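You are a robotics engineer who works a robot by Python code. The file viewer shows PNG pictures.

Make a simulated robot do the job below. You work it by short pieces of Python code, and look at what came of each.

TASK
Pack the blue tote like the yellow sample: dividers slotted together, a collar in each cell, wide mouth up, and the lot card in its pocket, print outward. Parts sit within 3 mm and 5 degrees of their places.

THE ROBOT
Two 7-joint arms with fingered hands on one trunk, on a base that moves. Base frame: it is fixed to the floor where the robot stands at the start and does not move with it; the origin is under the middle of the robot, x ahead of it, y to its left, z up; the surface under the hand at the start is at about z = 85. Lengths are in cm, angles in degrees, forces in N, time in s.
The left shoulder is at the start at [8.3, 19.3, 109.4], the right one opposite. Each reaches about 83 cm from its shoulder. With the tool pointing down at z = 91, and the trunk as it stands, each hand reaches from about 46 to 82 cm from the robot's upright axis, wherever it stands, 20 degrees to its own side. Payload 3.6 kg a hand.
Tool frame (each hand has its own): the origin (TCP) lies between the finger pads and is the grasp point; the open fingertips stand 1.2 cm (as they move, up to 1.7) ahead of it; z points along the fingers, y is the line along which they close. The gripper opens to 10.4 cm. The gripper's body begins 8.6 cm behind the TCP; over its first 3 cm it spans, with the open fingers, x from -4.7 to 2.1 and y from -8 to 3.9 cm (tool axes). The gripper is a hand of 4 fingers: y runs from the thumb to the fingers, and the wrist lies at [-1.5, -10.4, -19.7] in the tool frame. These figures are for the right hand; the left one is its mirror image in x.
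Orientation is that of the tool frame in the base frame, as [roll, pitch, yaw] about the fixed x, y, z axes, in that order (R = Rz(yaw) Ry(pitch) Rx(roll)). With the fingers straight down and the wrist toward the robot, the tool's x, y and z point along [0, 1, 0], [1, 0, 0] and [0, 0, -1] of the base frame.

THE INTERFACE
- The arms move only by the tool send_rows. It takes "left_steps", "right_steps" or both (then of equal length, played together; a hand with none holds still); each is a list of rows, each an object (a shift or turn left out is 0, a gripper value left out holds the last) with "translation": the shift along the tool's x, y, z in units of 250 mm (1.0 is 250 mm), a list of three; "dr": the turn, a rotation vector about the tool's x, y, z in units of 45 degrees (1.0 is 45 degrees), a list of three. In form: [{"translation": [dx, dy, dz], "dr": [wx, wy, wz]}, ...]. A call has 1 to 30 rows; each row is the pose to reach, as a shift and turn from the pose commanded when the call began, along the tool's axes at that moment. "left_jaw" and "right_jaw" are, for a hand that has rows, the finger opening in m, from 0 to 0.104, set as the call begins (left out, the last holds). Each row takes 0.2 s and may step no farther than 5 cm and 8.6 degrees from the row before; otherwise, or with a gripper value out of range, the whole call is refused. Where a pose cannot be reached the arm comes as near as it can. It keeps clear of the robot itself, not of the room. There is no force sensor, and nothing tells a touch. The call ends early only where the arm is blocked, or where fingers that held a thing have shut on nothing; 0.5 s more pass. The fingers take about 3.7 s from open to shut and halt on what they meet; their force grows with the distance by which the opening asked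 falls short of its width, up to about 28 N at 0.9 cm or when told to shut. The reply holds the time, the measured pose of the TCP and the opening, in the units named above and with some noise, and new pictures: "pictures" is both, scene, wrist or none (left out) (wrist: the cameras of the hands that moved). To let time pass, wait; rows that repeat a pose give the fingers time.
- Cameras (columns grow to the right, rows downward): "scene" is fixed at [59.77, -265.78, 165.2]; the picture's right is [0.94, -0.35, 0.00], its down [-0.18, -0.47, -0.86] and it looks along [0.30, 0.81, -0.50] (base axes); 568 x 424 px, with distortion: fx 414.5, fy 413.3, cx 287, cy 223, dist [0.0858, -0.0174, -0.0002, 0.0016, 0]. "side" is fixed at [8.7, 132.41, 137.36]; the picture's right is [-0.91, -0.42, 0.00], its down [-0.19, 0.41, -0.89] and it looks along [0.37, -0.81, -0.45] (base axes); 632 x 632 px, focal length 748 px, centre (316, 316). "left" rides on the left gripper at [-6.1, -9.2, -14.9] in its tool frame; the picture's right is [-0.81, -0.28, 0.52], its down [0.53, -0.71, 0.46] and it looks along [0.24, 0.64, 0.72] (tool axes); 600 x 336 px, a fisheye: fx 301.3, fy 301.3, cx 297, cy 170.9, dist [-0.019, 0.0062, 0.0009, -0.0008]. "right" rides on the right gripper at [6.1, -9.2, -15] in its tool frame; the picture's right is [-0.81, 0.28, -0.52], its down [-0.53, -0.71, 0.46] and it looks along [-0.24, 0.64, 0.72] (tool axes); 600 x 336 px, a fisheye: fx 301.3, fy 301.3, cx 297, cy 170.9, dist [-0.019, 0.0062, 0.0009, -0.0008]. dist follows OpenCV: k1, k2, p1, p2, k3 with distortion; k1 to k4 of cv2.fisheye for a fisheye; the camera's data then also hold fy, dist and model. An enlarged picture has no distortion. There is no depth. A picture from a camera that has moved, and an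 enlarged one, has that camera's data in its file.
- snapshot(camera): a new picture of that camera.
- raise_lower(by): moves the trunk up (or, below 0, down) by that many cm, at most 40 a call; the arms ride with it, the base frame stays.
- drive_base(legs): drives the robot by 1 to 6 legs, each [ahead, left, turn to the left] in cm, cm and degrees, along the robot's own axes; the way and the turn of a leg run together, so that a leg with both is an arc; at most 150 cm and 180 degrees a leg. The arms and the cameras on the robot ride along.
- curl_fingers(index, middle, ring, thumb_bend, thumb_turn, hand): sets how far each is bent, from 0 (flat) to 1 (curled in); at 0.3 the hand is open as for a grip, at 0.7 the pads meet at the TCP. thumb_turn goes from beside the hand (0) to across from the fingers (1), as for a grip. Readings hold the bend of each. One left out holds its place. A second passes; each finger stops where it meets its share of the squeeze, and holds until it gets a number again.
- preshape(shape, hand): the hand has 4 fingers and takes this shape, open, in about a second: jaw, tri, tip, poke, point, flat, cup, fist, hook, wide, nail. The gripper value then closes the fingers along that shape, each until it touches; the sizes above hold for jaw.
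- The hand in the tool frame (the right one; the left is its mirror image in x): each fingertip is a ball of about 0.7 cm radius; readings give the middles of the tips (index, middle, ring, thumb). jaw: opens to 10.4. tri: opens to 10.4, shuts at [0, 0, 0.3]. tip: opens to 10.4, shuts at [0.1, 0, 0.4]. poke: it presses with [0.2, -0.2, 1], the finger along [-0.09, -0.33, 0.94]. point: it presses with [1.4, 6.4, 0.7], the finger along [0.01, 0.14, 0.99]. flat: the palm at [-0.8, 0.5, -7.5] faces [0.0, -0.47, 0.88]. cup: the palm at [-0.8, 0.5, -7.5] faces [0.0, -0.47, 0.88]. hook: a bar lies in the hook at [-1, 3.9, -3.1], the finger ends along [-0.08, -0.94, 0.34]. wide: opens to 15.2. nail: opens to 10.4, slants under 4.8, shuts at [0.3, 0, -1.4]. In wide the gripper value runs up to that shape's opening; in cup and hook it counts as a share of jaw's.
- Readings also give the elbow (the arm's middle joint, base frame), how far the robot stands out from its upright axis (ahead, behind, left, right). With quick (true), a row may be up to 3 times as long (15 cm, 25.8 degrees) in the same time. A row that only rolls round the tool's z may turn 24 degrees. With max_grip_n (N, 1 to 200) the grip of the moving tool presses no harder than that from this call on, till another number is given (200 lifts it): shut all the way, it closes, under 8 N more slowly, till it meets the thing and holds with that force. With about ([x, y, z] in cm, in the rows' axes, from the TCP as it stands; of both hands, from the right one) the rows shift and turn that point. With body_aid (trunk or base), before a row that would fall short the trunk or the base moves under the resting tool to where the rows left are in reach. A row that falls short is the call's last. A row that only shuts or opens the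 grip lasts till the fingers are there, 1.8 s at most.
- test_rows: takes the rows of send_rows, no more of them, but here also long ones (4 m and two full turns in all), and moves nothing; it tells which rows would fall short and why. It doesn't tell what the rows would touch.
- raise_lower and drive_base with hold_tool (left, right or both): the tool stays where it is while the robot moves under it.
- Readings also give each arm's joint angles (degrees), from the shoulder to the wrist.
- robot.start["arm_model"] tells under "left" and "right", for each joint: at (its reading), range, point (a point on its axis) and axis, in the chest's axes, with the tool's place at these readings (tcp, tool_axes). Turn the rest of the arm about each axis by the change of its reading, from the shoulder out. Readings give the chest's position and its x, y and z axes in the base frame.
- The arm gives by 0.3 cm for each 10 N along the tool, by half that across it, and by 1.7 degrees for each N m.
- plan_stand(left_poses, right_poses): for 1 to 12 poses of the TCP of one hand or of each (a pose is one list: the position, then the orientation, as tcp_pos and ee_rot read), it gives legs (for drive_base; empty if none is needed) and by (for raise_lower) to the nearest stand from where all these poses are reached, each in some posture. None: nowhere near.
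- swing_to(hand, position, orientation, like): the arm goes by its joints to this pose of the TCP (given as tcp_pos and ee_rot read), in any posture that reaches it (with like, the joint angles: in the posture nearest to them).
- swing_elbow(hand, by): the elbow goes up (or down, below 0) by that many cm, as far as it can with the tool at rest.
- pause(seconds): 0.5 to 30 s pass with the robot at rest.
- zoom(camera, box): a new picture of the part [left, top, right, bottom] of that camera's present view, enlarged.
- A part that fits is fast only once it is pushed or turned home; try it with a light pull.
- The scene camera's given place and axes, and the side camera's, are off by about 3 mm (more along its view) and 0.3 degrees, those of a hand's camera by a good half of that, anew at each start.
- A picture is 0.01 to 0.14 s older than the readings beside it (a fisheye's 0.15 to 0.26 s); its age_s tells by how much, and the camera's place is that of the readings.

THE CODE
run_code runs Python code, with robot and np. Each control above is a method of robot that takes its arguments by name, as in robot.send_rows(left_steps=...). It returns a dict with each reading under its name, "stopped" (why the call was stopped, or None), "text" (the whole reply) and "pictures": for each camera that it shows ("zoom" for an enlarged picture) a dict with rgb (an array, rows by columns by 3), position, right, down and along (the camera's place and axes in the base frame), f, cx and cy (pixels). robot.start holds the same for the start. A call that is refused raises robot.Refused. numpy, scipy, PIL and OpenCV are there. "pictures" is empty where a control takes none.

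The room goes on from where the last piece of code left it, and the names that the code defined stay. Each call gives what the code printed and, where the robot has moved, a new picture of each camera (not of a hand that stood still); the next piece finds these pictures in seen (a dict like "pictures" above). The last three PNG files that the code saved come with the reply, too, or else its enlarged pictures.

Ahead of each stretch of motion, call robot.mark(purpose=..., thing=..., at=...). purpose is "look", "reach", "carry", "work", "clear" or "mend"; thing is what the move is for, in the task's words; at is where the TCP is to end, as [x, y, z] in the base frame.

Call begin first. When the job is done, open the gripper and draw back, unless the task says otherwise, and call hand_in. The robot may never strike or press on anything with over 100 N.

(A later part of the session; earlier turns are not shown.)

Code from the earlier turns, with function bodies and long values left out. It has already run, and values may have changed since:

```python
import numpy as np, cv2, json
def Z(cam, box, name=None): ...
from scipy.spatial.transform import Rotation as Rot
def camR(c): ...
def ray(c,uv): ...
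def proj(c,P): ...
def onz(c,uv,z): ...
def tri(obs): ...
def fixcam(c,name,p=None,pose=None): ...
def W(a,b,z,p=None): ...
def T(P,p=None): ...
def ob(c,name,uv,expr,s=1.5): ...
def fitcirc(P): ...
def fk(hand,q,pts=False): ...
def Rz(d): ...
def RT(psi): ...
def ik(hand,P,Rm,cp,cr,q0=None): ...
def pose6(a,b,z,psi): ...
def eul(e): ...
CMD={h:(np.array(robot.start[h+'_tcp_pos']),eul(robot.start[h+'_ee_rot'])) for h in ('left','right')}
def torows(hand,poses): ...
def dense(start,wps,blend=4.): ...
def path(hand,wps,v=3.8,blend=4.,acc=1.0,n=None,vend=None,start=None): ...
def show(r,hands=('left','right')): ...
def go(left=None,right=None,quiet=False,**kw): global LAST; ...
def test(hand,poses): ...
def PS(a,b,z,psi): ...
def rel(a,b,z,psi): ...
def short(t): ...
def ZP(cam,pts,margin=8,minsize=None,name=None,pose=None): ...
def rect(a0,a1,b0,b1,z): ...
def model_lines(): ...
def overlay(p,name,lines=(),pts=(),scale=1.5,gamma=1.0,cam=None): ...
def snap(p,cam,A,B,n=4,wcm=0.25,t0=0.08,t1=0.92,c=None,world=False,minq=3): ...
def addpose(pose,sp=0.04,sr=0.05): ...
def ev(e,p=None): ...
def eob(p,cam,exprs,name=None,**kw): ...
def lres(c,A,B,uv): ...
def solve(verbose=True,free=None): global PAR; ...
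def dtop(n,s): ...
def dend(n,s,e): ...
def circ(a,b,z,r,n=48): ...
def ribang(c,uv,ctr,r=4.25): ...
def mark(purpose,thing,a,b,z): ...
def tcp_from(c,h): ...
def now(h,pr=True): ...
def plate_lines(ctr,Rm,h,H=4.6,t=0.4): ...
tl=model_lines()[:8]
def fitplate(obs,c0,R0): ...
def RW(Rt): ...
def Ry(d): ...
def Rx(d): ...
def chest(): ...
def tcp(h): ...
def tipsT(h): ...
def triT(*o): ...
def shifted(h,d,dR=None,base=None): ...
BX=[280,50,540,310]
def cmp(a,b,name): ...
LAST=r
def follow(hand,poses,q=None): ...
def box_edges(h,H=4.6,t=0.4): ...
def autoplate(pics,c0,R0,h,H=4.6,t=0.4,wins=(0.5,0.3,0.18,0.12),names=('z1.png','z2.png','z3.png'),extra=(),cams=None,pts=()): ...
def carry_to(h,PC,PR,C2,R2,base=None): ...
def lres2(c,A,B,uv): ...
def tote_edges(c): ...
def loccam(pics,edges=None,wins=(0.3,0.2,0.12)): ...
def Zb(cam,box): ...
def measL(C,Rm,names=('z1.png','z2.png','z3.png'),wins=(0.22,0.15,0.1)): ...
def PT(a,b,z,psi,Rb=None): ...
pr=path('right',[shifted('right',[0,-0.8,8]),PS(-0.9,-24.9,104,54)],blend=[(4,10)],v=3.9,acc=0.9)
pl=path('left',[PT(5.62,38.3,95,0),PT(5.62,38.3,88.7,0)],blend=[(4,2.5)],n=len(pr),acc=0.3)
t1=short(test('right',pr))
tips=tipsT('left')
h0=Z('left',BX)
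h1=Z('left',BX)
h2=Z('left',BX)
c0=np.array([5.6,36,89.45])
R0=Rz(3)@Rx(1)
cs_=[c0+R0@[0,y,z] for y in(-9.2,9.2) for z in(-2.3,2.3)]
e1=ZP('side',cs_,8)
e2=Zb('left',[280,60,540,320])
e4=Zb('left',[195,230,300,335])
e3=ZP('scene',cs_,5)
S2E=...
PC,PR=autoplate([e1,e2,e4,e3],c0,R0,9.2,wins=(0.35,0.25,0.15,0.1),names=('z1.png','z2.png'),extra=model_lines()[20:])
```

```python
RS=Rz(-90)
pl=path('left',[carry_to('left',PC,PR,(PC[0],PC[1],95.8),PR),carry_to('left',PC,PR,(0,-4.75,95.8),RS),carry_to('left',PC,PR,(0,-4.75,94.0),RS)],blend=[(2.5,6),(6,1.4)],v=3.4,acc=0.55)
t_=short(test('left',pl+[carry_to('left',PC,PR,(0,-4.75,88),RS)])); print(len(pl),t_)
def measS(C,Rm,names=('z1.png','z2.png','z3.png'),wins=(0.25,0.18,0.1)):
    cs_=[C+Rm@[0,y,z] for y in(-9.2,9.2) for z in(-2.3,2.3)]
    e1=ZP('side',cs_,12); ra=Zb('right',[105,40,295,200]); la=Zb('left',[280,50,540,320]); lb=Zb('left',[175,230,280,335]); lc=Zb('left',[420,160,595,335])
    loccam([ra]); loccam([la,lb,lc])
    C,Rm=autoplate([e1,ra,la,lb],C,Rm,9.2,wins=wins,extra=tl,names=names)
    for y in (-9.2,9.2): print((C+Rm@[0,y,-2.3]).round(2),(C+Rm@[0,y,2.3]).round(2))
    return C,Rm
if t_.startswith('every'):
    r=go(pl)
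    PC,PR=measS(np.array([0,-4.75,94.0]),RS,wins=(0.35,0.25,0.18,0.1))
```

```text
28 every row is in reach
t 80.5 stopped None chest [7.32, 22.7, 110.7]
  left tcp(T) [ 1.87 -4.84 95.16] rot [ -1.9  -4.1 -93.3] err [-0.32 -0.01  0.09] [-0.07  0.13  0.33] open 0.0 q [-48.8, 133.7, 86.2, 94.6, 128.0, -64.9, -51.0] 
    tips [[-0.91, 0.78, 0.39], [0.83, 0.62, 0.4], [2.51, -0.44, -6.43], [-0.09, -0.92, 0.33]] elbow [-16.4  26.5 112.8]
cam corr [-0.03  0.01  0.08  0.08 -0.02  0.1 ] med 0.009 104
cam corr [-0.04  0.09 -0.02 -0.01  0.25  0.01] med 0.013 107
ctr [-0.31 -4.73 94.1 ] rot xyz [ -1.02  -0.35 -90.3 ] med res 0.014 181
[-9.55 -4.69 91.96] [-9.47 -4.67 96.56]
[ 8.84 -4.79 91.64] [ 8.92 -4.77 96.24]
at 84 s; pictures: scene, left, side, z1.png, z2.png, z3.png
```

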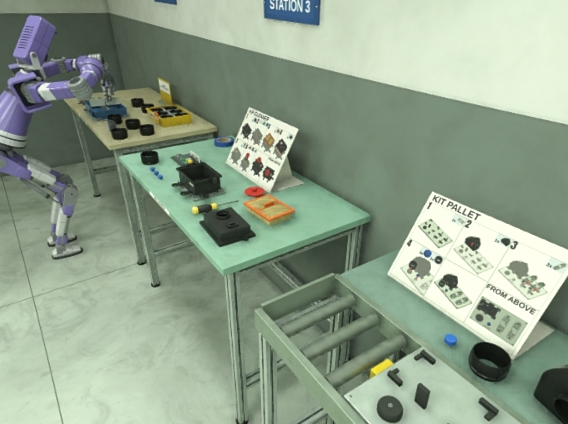

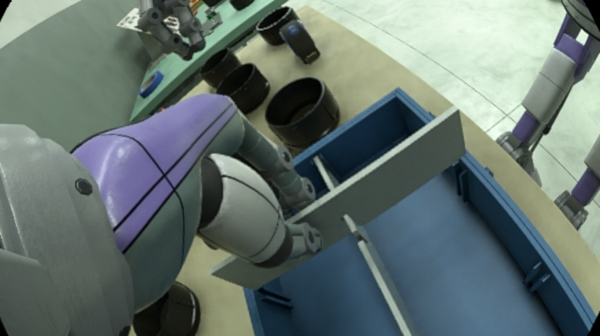

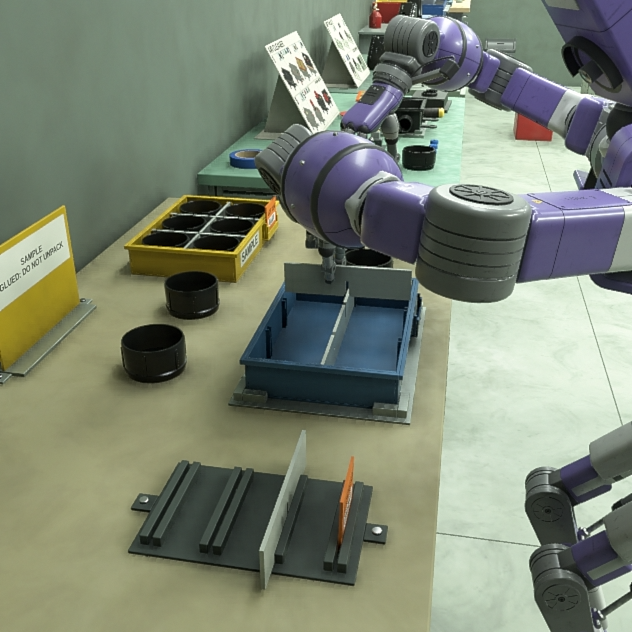

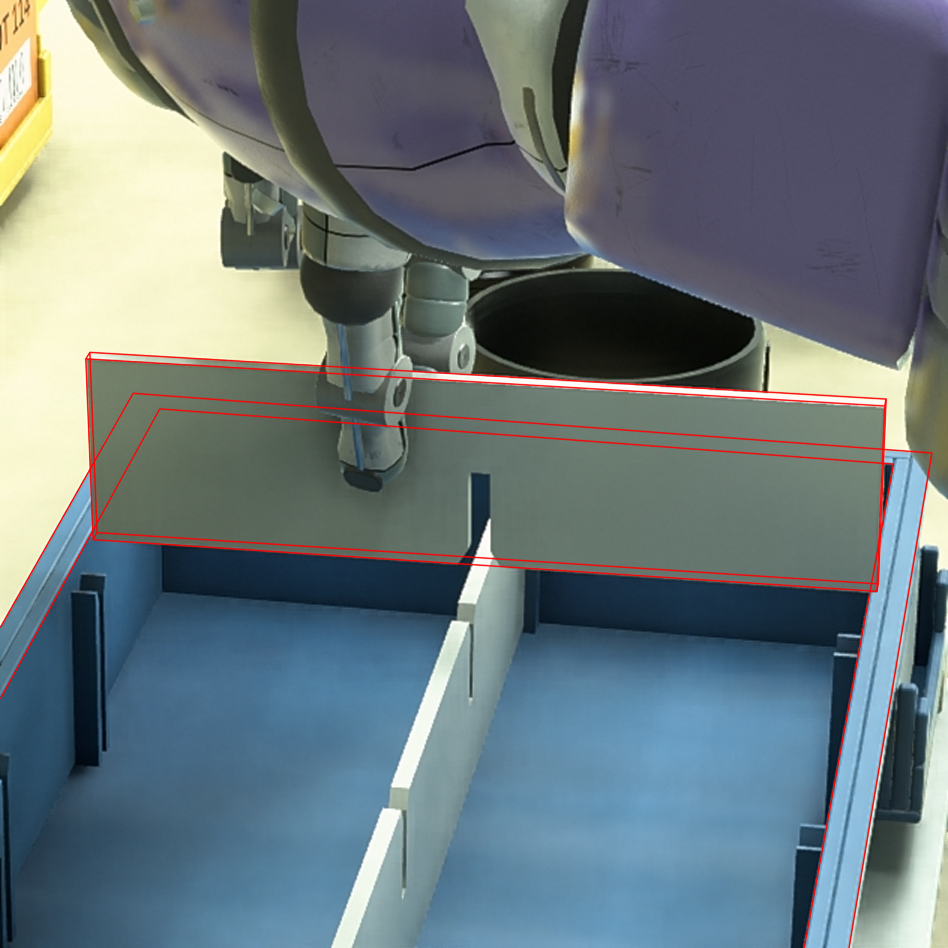

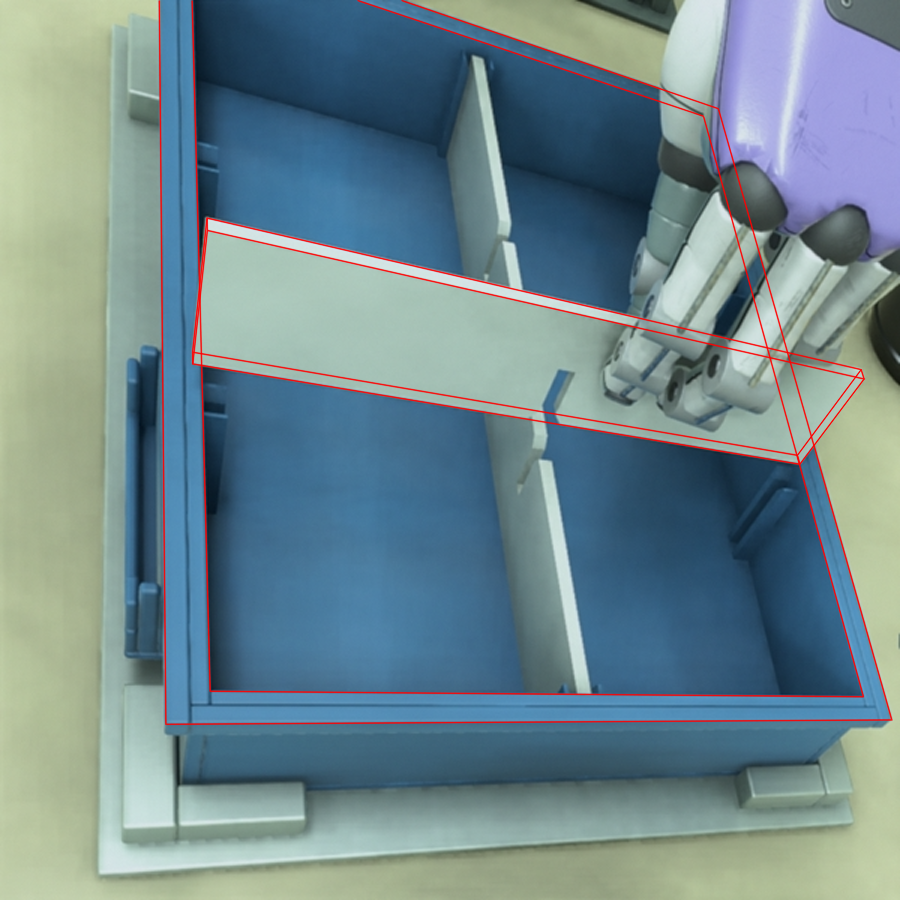

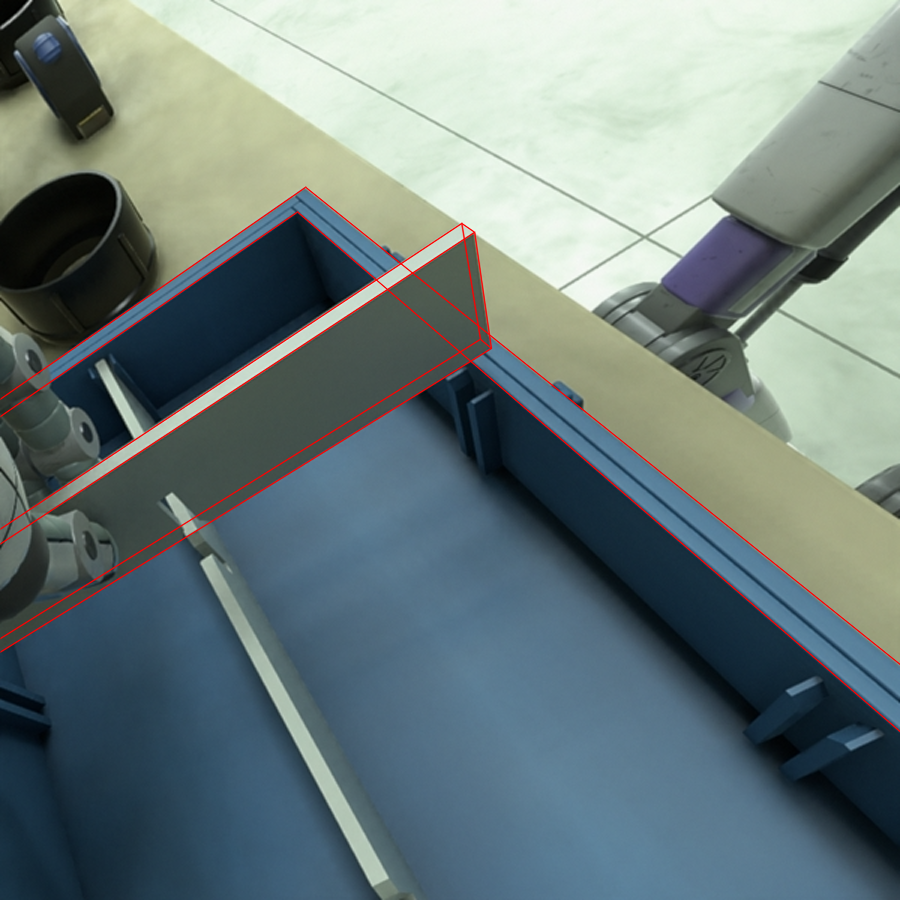

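```python
C2=np.array([0,-4.75,93.45]); R2=RS@Rx(-0.5)
r=go(path('left',[carry_to('left',PC,PR,C2,R2)],n=3,acc=0.3))
PC,PR=measS(C2,R2,names=('z1.png',))
```

```text
t 87.2 stopped None chest [7.31, 22.7, 110.7]
  left tcp(T) [ 2.5  -5.   94.46] rot [ -1.3  -3.9 -93.3] err [-0.   -0.17  0.02] [-0.25  0.04  0.01] open 0.0 q [-49.3, 133.9, 85.8, 94.3, 127.3, -64.0, -51.6] 
    tips [[-0.91, 0.78, 0.39], [0.83, 0.62, 0.4], [2.51, -0.44, -6.43], [-0.09, -0.92, 0.33]] elbow [-16.5  26.4 112.7]
cam corr [ 0.02  0.    0.09  0.07 -0.09  0.08] med 0.009 108
cam corr [-0.14  0.26 -0.07 -0.01  0.17 -0.04] med 0.013 106
ctr [ 0.08 -4.79 93.46] rot xyz [ -0.38  -0.27 -90.3 ] med res 0.012 180
[-9.13 -4.75 91.22] [-9.1  -4.73 95.82]
[ 9.27 -4.85 91.1 ] [ 9.3  -4.83 95.7 ]
at 91 s; pictures: scene, left, side, z1.png
```

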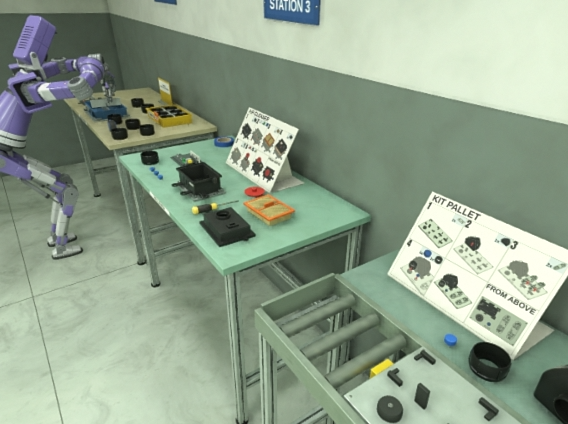

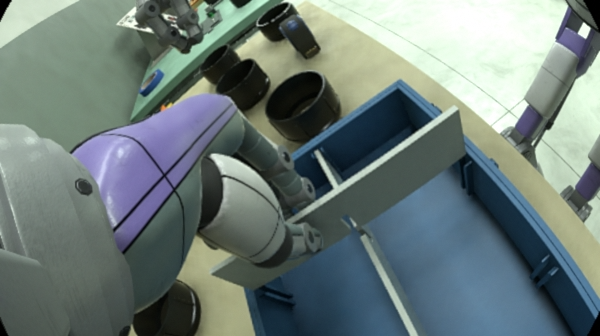

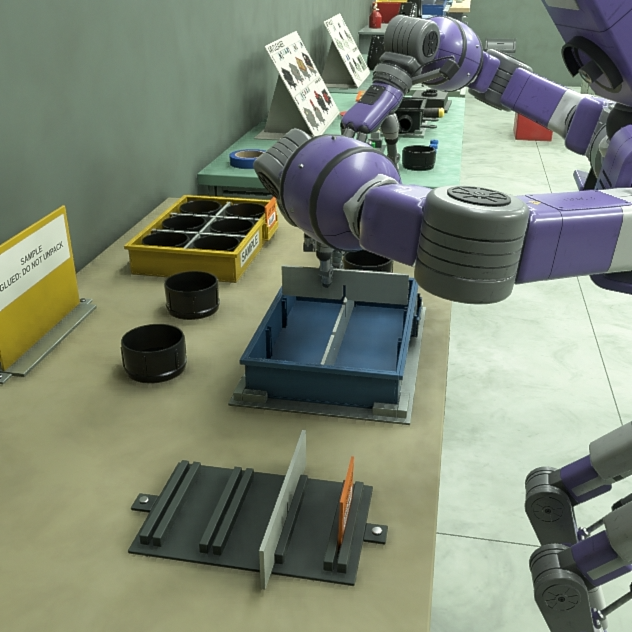

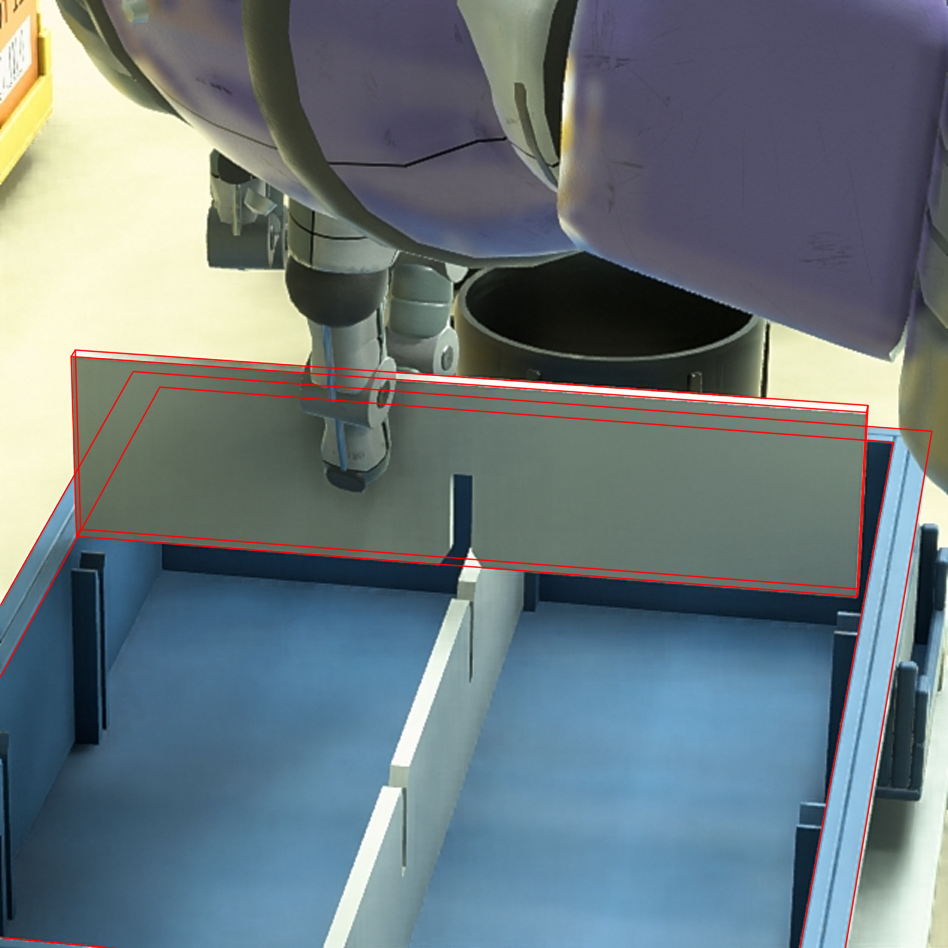

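```python
r=go(path('left',[shifted('left',[-0.09,0.03,-0.1]),shifted('left',[-0.09,0.04,-1.7])],blend=0.05,n=5,acc=0.25))
PC,PR=measS(np.array([0,-4.75,91.8]),PR,names=('z1.png',))
def trueS(C,Rm,b,z):
    return abs(C[0])<0.16 and abs(C[1]-b)<0.2 and abs(C[2]-z)<0.3 and np.degrees(Rot.from_matrix(Rm@RS.T).magnitude())<2.2
if trueS(PC,PR,-4.75,91.8):
    r=go(path('left',[shifted('left',[-PC[0]*.7,(-4.75-PC[1])*.7,87.92-PC[2]])],n=8,acc=0.3))
    PC,PR=measS(np.array([0,-4.75,88.12]),RS)
```

```text
t 94.3 stopped None chest [7.31, 22.7, 110.7]
  left tcp(T) [ 2.34 -4.79 92.97] rot [ -1.3  -3.9 -93.3] err [-0.07  0.01  0.23] [-0.25  0.04  0.01] open 0.0 q [-50.6, 133.5, 85.0, 95.0, 126.6, -62.4, -52.5] 
    tips [[-0.91, 0.78, 0.39], [0.83, 0.62, 0.4], [2.51, -0.44, -6.43], [-0.09, -0.92, 0.33]] elbow [-16.5  26.6 112. ]
cam corr [ 0.02 -0.01  0.08  0.05 -0.1   0.08] med 0.009 102
cam corr [-0.11  0.16 -0.01 -0.04  0.2  -0.01] med 0.014 97
ctr [-0.05 -4.66 91.87] rot xyz [ -0.17  -0.82 -90.06] med res 0.011 177
[-9.26 -4.69 89.6 ] [-9.24 -4.62 94.2 ]
[ 9.14 -4.7  89.54] [ 9.16 -4.64 94.14]
t 101.1 stopped None chest [7.35, 22.68, 110.45]
  left tcp(T) [ 2.47 -4.83 89.34] rot [ -1.3  -3.9 -93.3] err [0.03 0.02 0.54] [-0.25  0.04  0.01] open 0.0 q [-51.7, 133.8, 80.3, 95.0, 127.0, -57.8, -55.9] 
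    tips [[-0.91, 0.78, 0.39], [0.83, 0.62, 0.4], [2.51, -0.44, -6.43], [-0.09, -0.92, 0.33]] elbow [-16.2  26.4 111.1]
cam corr [ 0.02 -0.    0.09  0.07 -0.09  0.09] med 0.007 98
cam corr [-0.12  0.13 -0.05  0.04  0.1   0.02] med 0.012 81
ctr [ 0.04 -4.7  88.13] rot xyz [ -0.03  -0.05 -90.09] med res 0.006 149
[-9.16 -4.69 85.84] [-9.16 -4.68 90.44]
[ 9.24 -4.71 85.83] [ 9.24 -4.71 90.43]
at 105 s; pictures: scene, left, side, z1.png, z2.png, z3.png
```

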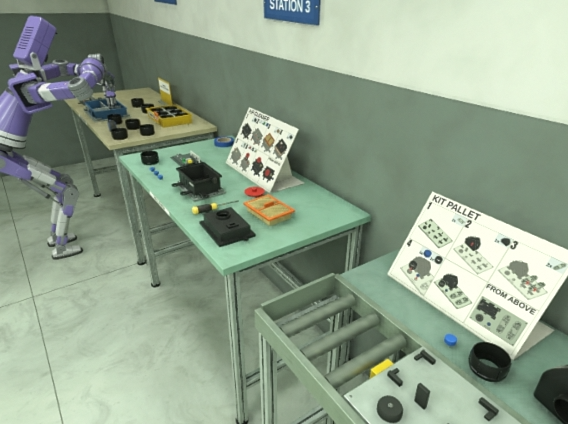

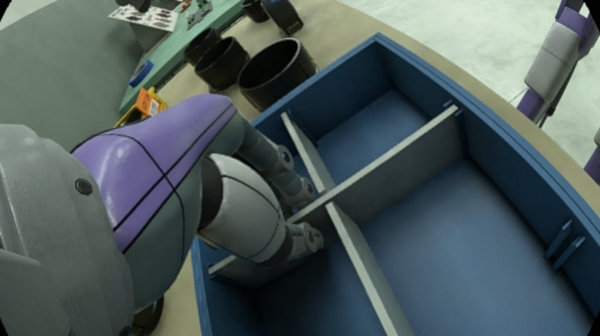

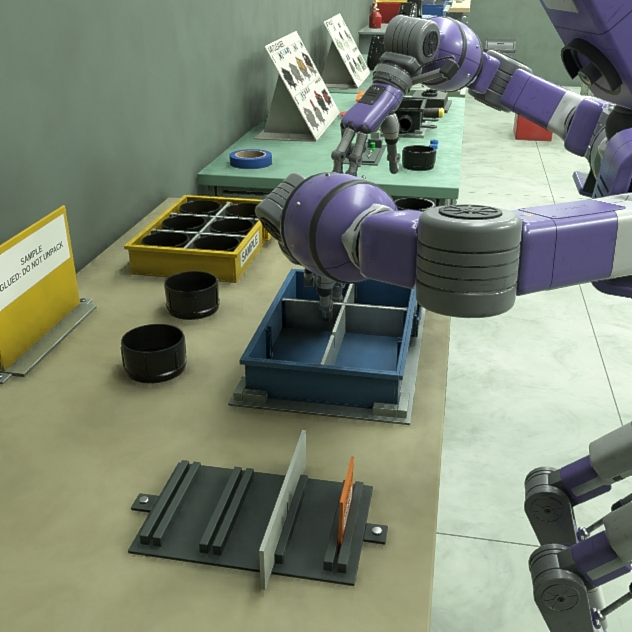

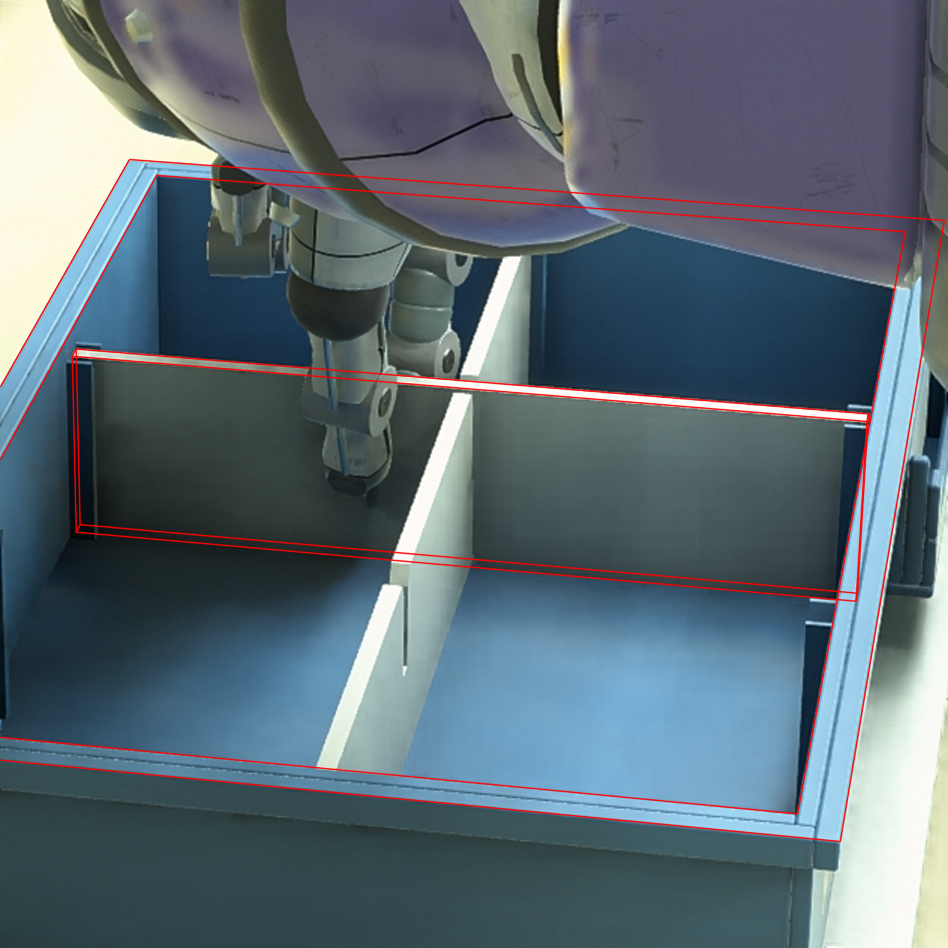

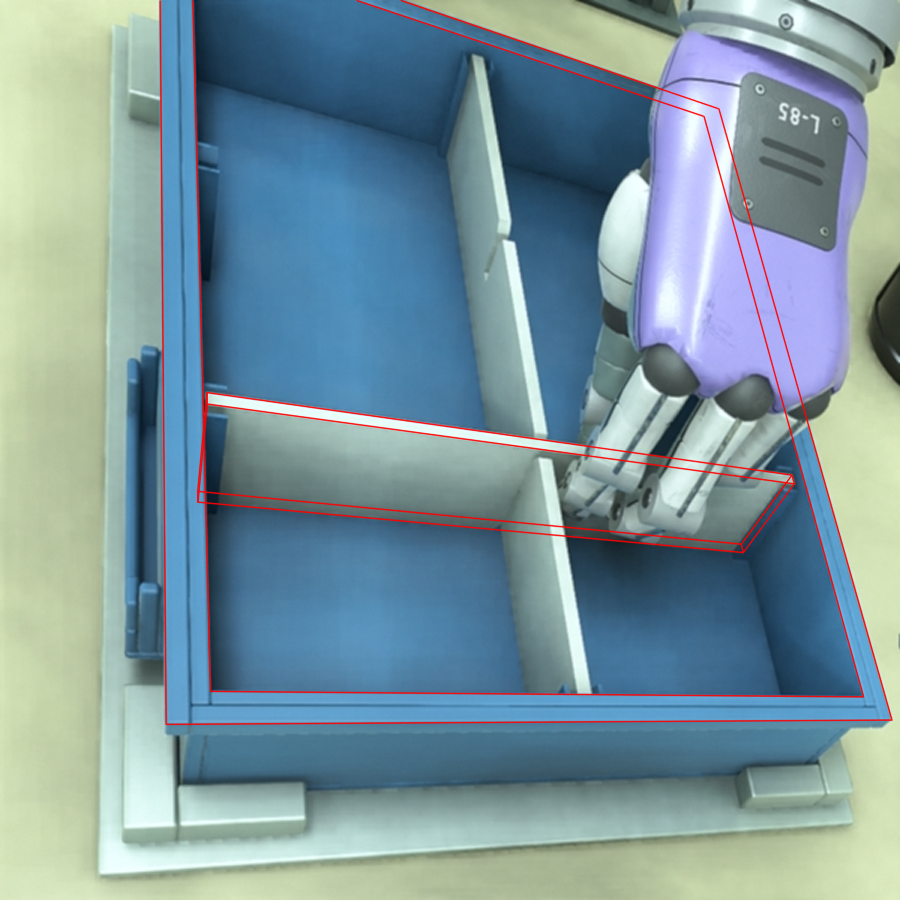

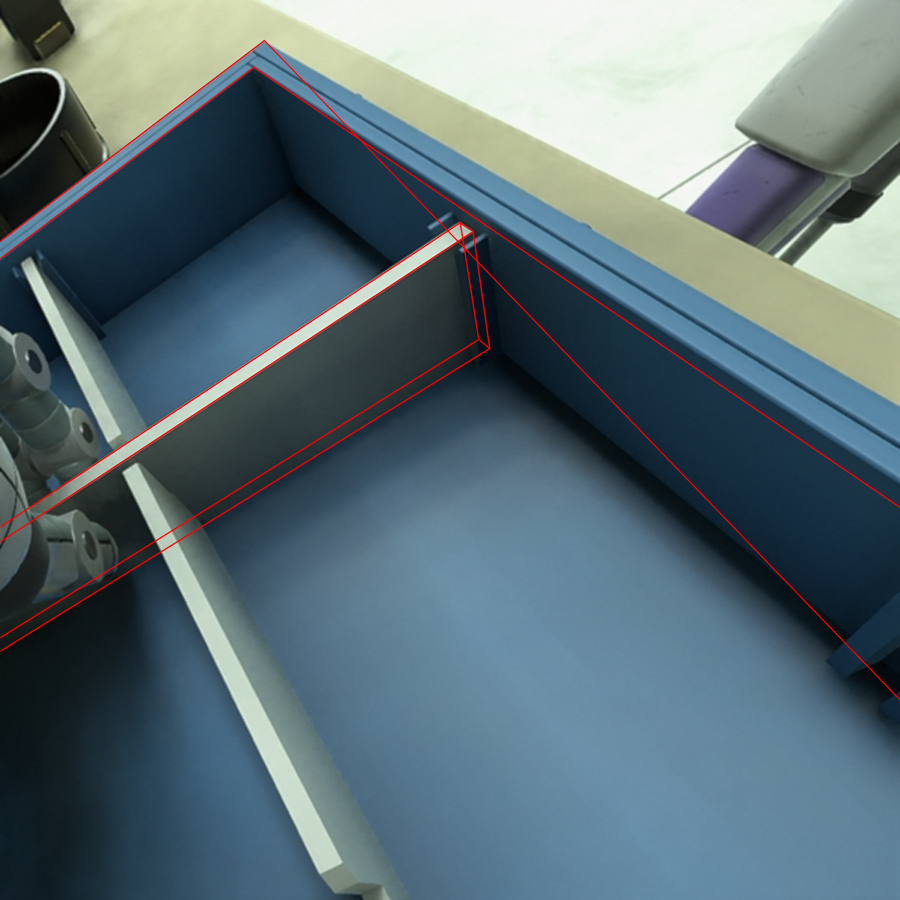

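```python
print(LAST['right_opening'],LAST['right_bend'])
mark('clear','first short divider',2.4,-4.8,95)
r=go([CMD['left']],left_jaw=0.018,quiet=True)
pl=path('left',[shifted('left',[0.1,0,6.5]),PT(-0.38,38.3,95.3,0),PT(-0.38,38.3,88.7,0)],blend=[(3,6),(6,3)],v=3.9,acc=0.7,vend=0.55)
t_=short(test('left',pl)); print(len(pl),t_)
if t_.startswith('every'):
    mark('reach','second short divider',-0.38,38.3,88.7)
    r=go(pl)
    tips=tipsT('left'); print(np.array(tips))
    e1=ZP('side',[tips[0],tips[1],tips[3],tips[2]],25); e2=ZP('left',[tips[0],tips[1],tips[3]],40)
    overlay(e1,'z1.png',model_lines()[20:],tips,scale=1);overlay(e2,'z2.png',model_lines()[20:],tips,scale=1)
```

```text
9.69 [0.3, 0.3, 0.95, 0.35, 0.97]
26 every row is in reach
t 113.7 stopped None chest [7.38, 22.8, 110.5]
  left tcp(T) [-0.55 38.29 88.94] rot [ 0.2 -4.1 -0.2] err [-0.17 -0.01  0.24] [ 0.2  -0.1  -0.19] open 1.6 q [-36.2, 81.4, 69.5, 98.6, 86.1, -49.5, 1.1] 
    tips [[-0.91, 1.65, 0.41], [0.82, 1.63, 0.51], [2.53, -0.65, -5.59], [-0.12, -1.7, 0.3]] elbow [-41.1  37.2 108. ]
[[ 1.118 37.377 88.646]
 [ 1.111 39.108 88.551]
 [-1.593 40.806 94.478]
 [-2.228 38.179 88.519]]
at 116 s; pictures: scene, left, side, z1.png, z2.png
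```

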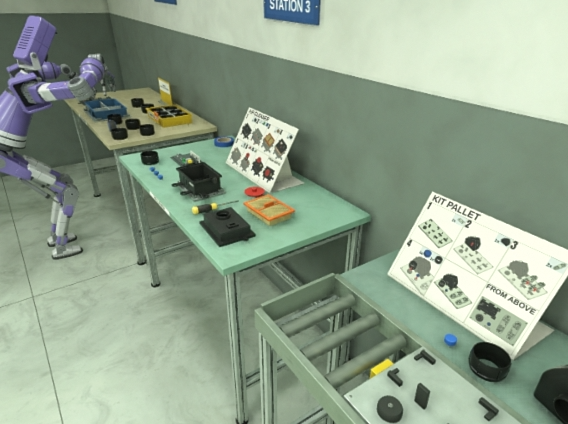

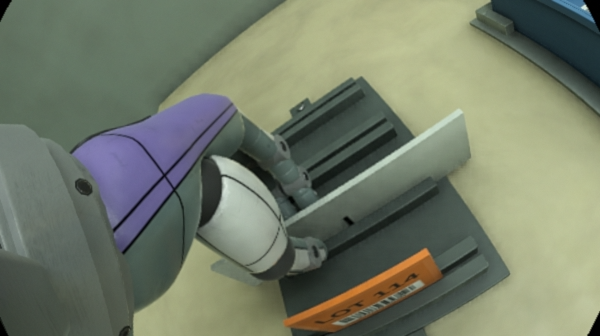

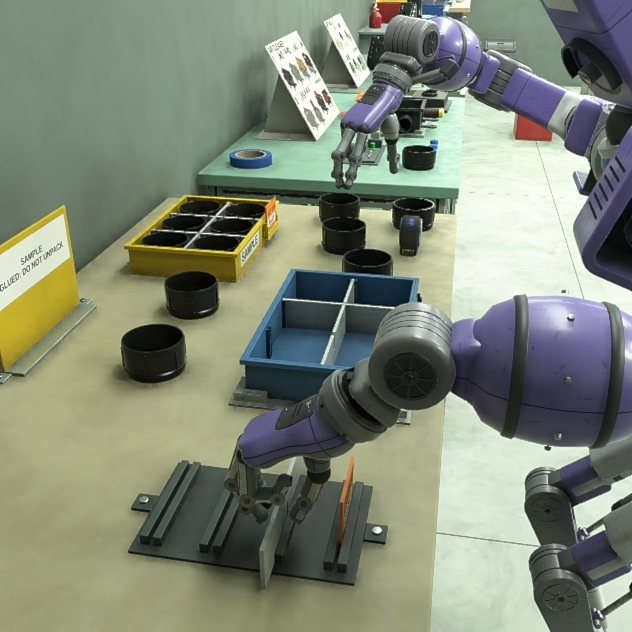

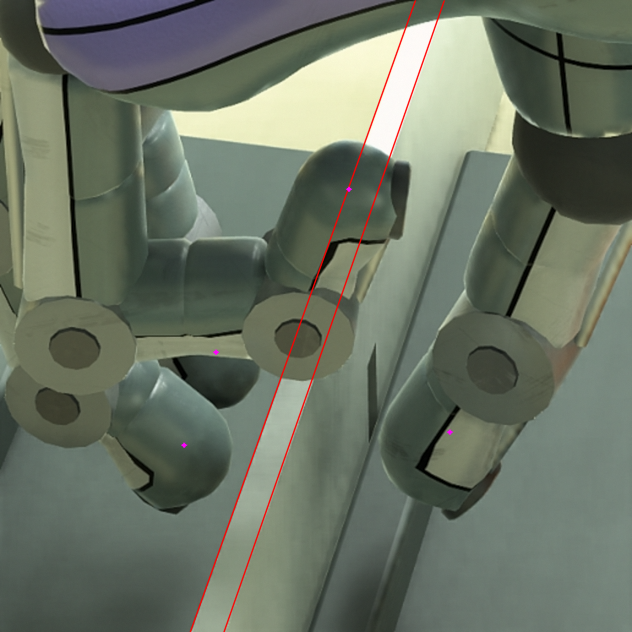

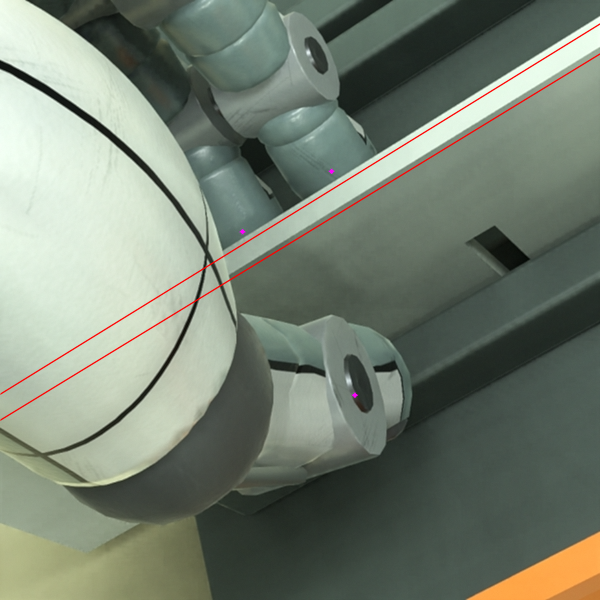

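```python
r=go([CMD['left']],left_jaw=0.0,max_grip_n=5,quiet=True)
r=robot.preshape(shape='tip',hand='right'); LAST=r; show(r); print(r['right_bend'])
PC=np.array([-0.36,36.05,87.68]); PR=Rz(2.5)@Rx(1)
mark('carry','second short divider',2.3,4.72,89.1)
pl=path('left',[carry_to('left',PC,PR,(PC[0],PC[1],96.3),PR),carry_to('left',PC,PR,(0.15,4.72,95.8),RS),carry_to('left',PC,PR,(0.15,4.72,93.9),RS)],blend=[(2.5,6),(6,1.4)],v=3.4,acc=0.5)
t_=short(test('left',pl[:29]+[carry_to('left',PC,PR,(0,4.72,88),RS)])); print(len(pl),t_)
if t_.startswith('every'):
    r=go(pl)
    PC,PR=measS(np.array([0,4.72,93.95]),RS,wins=(0.4,0.3,0.18,0.1))
```

```text
t 120.8 stopped None chest [7.38, 22.8, 110.5]
  left tcp(T) [-0.55 38.3  88.92] rot [ 0.2 -4.1 -0.2] err [-0.17  0.    0.22] [ 0.2  -0.1  -0.19] open 0.0 q [-36.2, 81.3, 69.5, 98.6, 86.1, -49.4, 1.0] 
    tips [[-0.86, 0.63, 0.4], [0.86, 0.74, 0.5], [2.52, -0.48, -6.52], [0.06, -0.74, 0.28]] elbow [-41.1  37.2 108. ]
  right tcp(T) [ -0.74 -24.78 103.95] rot [-0.  -0.1 53.8] err [ 0.16  0.12 -0.05] [ 0.08 -0.06 -0.19] open 9.2 q [135.2, 55.9, -77.2, 114.9, 101.3, -70.8, 8.2] 
    tips [[0.03, 5.93, 0.23], [-0.85, -0.26, -4.58], [-2.54, -0.76, -5.58], [-0.03, -6.02, 0.16]] elbow [-21.2 -56.8 114. ]
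[0.3, 0.92, 0.95, 0.35, 0.98]
27 every row is in reach
t 127.2 stopped None chest [7.39, 22.8, 110.48]
  left tcp(T) [ 2.38  4.71 95.06] rot [ -1.   -3.8 -92.3] err [-0.04  0.06  0.18] [ 0.24 -0.01  0.11] open 0.0 q [-43.6, 123.3, 79.4, 91.8, 133.7, -70.4, -63.5] 
    tips [[-0.86, 0.63, 0.4], [0.77, 0.57, 0.46], [2.52, -0.48, -6.52], [0.06, -0.74, 0.28]] elbow [-20.3  30.1 113.3]
cam corr [ 0.04 -0.02  0.09  0.04 -0.12  0.07] med 0.005 111
cam corr [-0.19  0.05 -0.04 -0.03  0.09  0.02] med 0.016 122
ctr [ 0.07  4.71 93.86] rot xyz [  0.81  -0.21 -88.13] med res 0.007 183
[-9.09  4.4  91.43] [-9.15  4.41 96.03]
[ 9.3   5.   91.69] [ 9.24  5.02 96.29]
at 131 s; pictures: scene, left, side, z1.png, z2.png, z3.png
```

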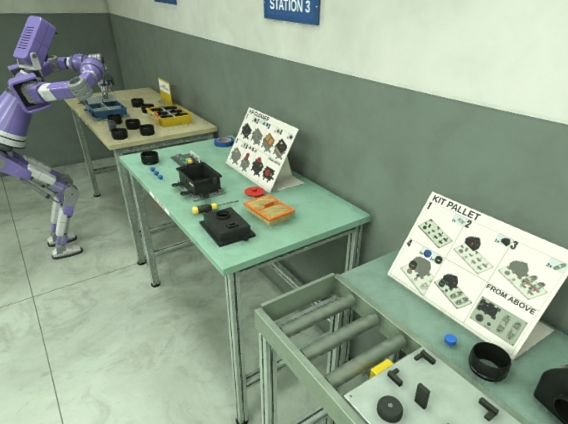

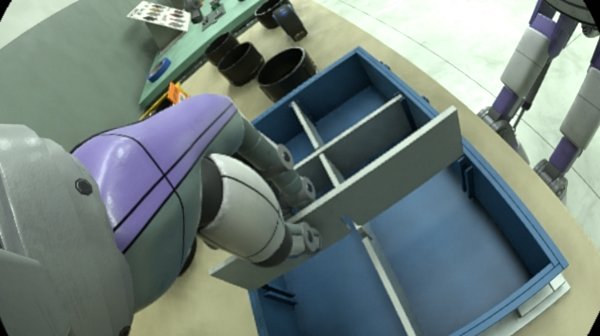

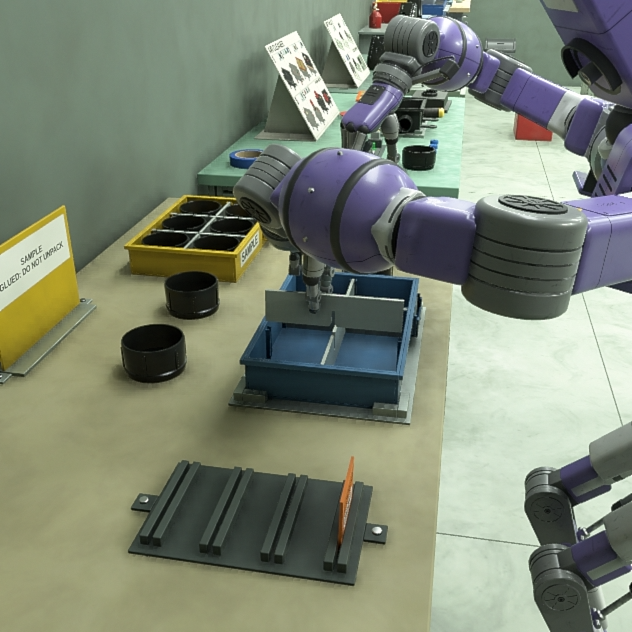

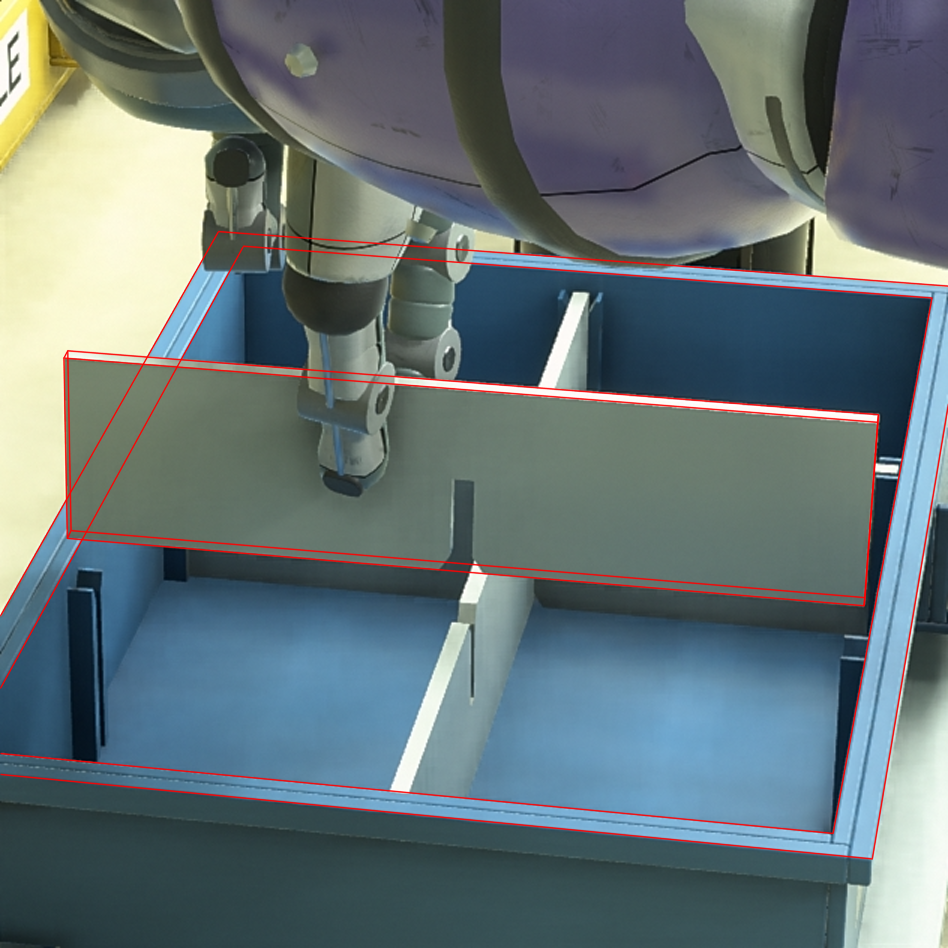

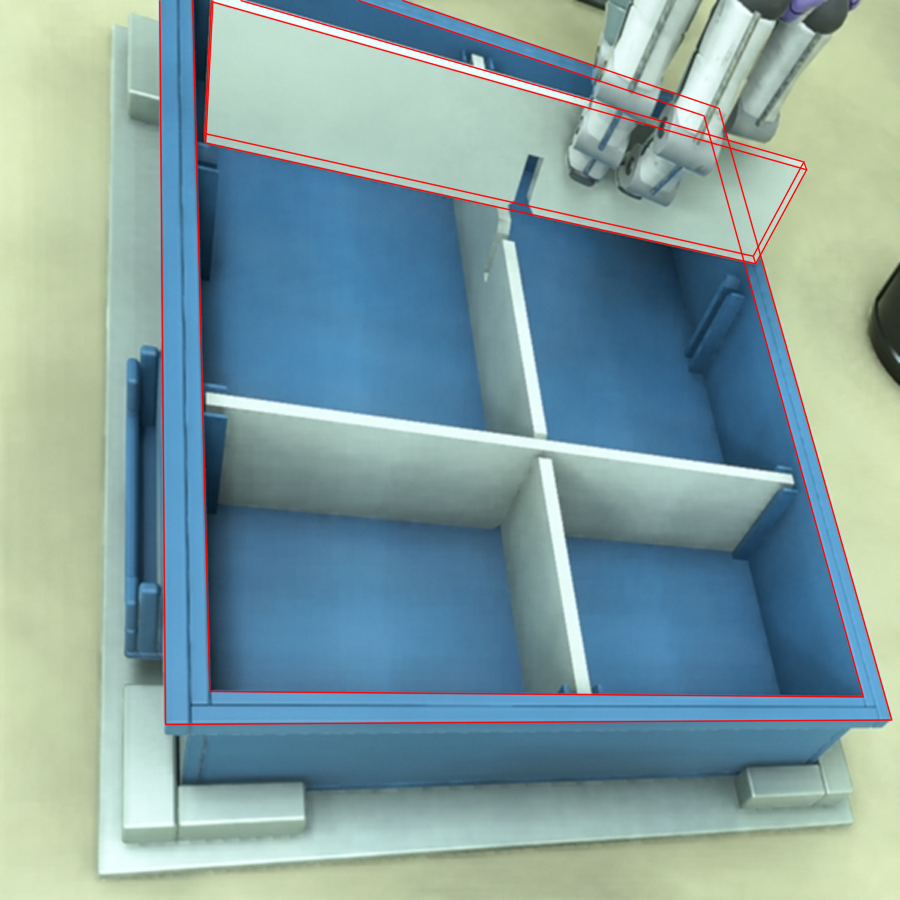

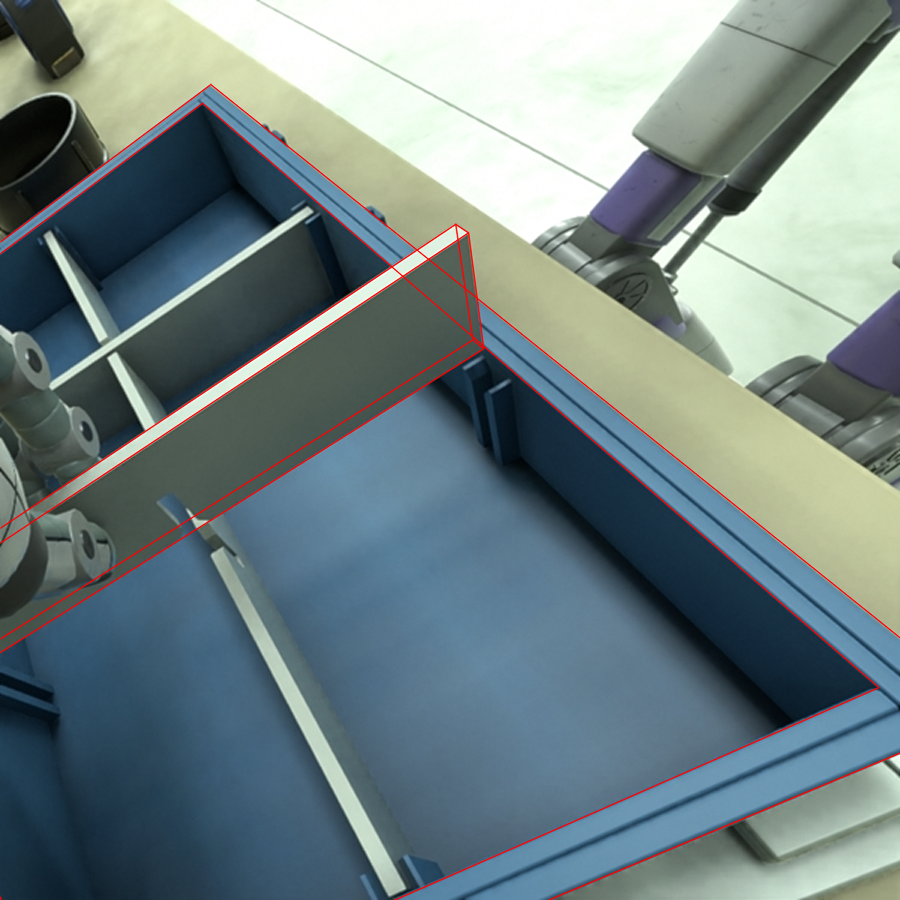

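```python
C2=np.array([0,4.72,93.42]); R2=RS
r=go(path('left',[carry_to('left',PC,PR,C2,R2)],n=3,acc=0.3),quiet=True)
PC,PR=measS(C2,R2,names=('z1.png',))
if trueS(PC,PR,4.72,93.42):
    d=np.array([-PC[0],4.72-PC[1],0])
    r=go(path('left',[shifted('left',d+[0,0,-0.08]),shifted('left',d+[0,0,-1.7])],blend=0.04,n=5,acc=0.25),quiet=True)
    PC,PR=measS(np.array([0,4.72,91.8]),PR,names=('z1.png',))
    if trueS(PC,PR,4.72,91.8):
        r=go(path('left',[shifted('left',[-PC[0]*.7,(4.72-PC[1])*.7,87.92-PC[2]])],n=8,acc=0.3))
        PC,PR=measS(np.array([0,4.72,88.12]),RS,names=('z1.png','z2.png'))
```

```text
cam corr [ 0.05 -0.01  0.09  0.05 -0.14  0.06] med 0.005 112
cam corr [-0.06  0.18  0.    0.01  0.12 -0.05] med 0.015 115
ctr [ 0.01  4.66 93.28] rot xyz [  0.72   1.44 -90.14] med res 0.009 179
[-9.16  4.74 90.86] [-9.22  4.63 95.46]
[ 9.24  4.69 91.09] [ 9.18  4.58 95.69]
cam corr [ 0.01 -0.02  0.07  0.04 -0.08  0.08] med 0.008 111
cam corr [-0.1   0.05  0.    0.05  0.09 -0.05] med 0.012 116
ctr [-0.02  4.51 91.7 ] rot xyz [  0.18   1.04 -90.87] med res 0.026 77
[-9.21  4.69 89.37] [-9.22  4.6  93.97]
[ 9.19  4.41 89.43] [ 9.17  4.33 94.03]
at 144 s; pictures: scene, left, side, z1.png
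```

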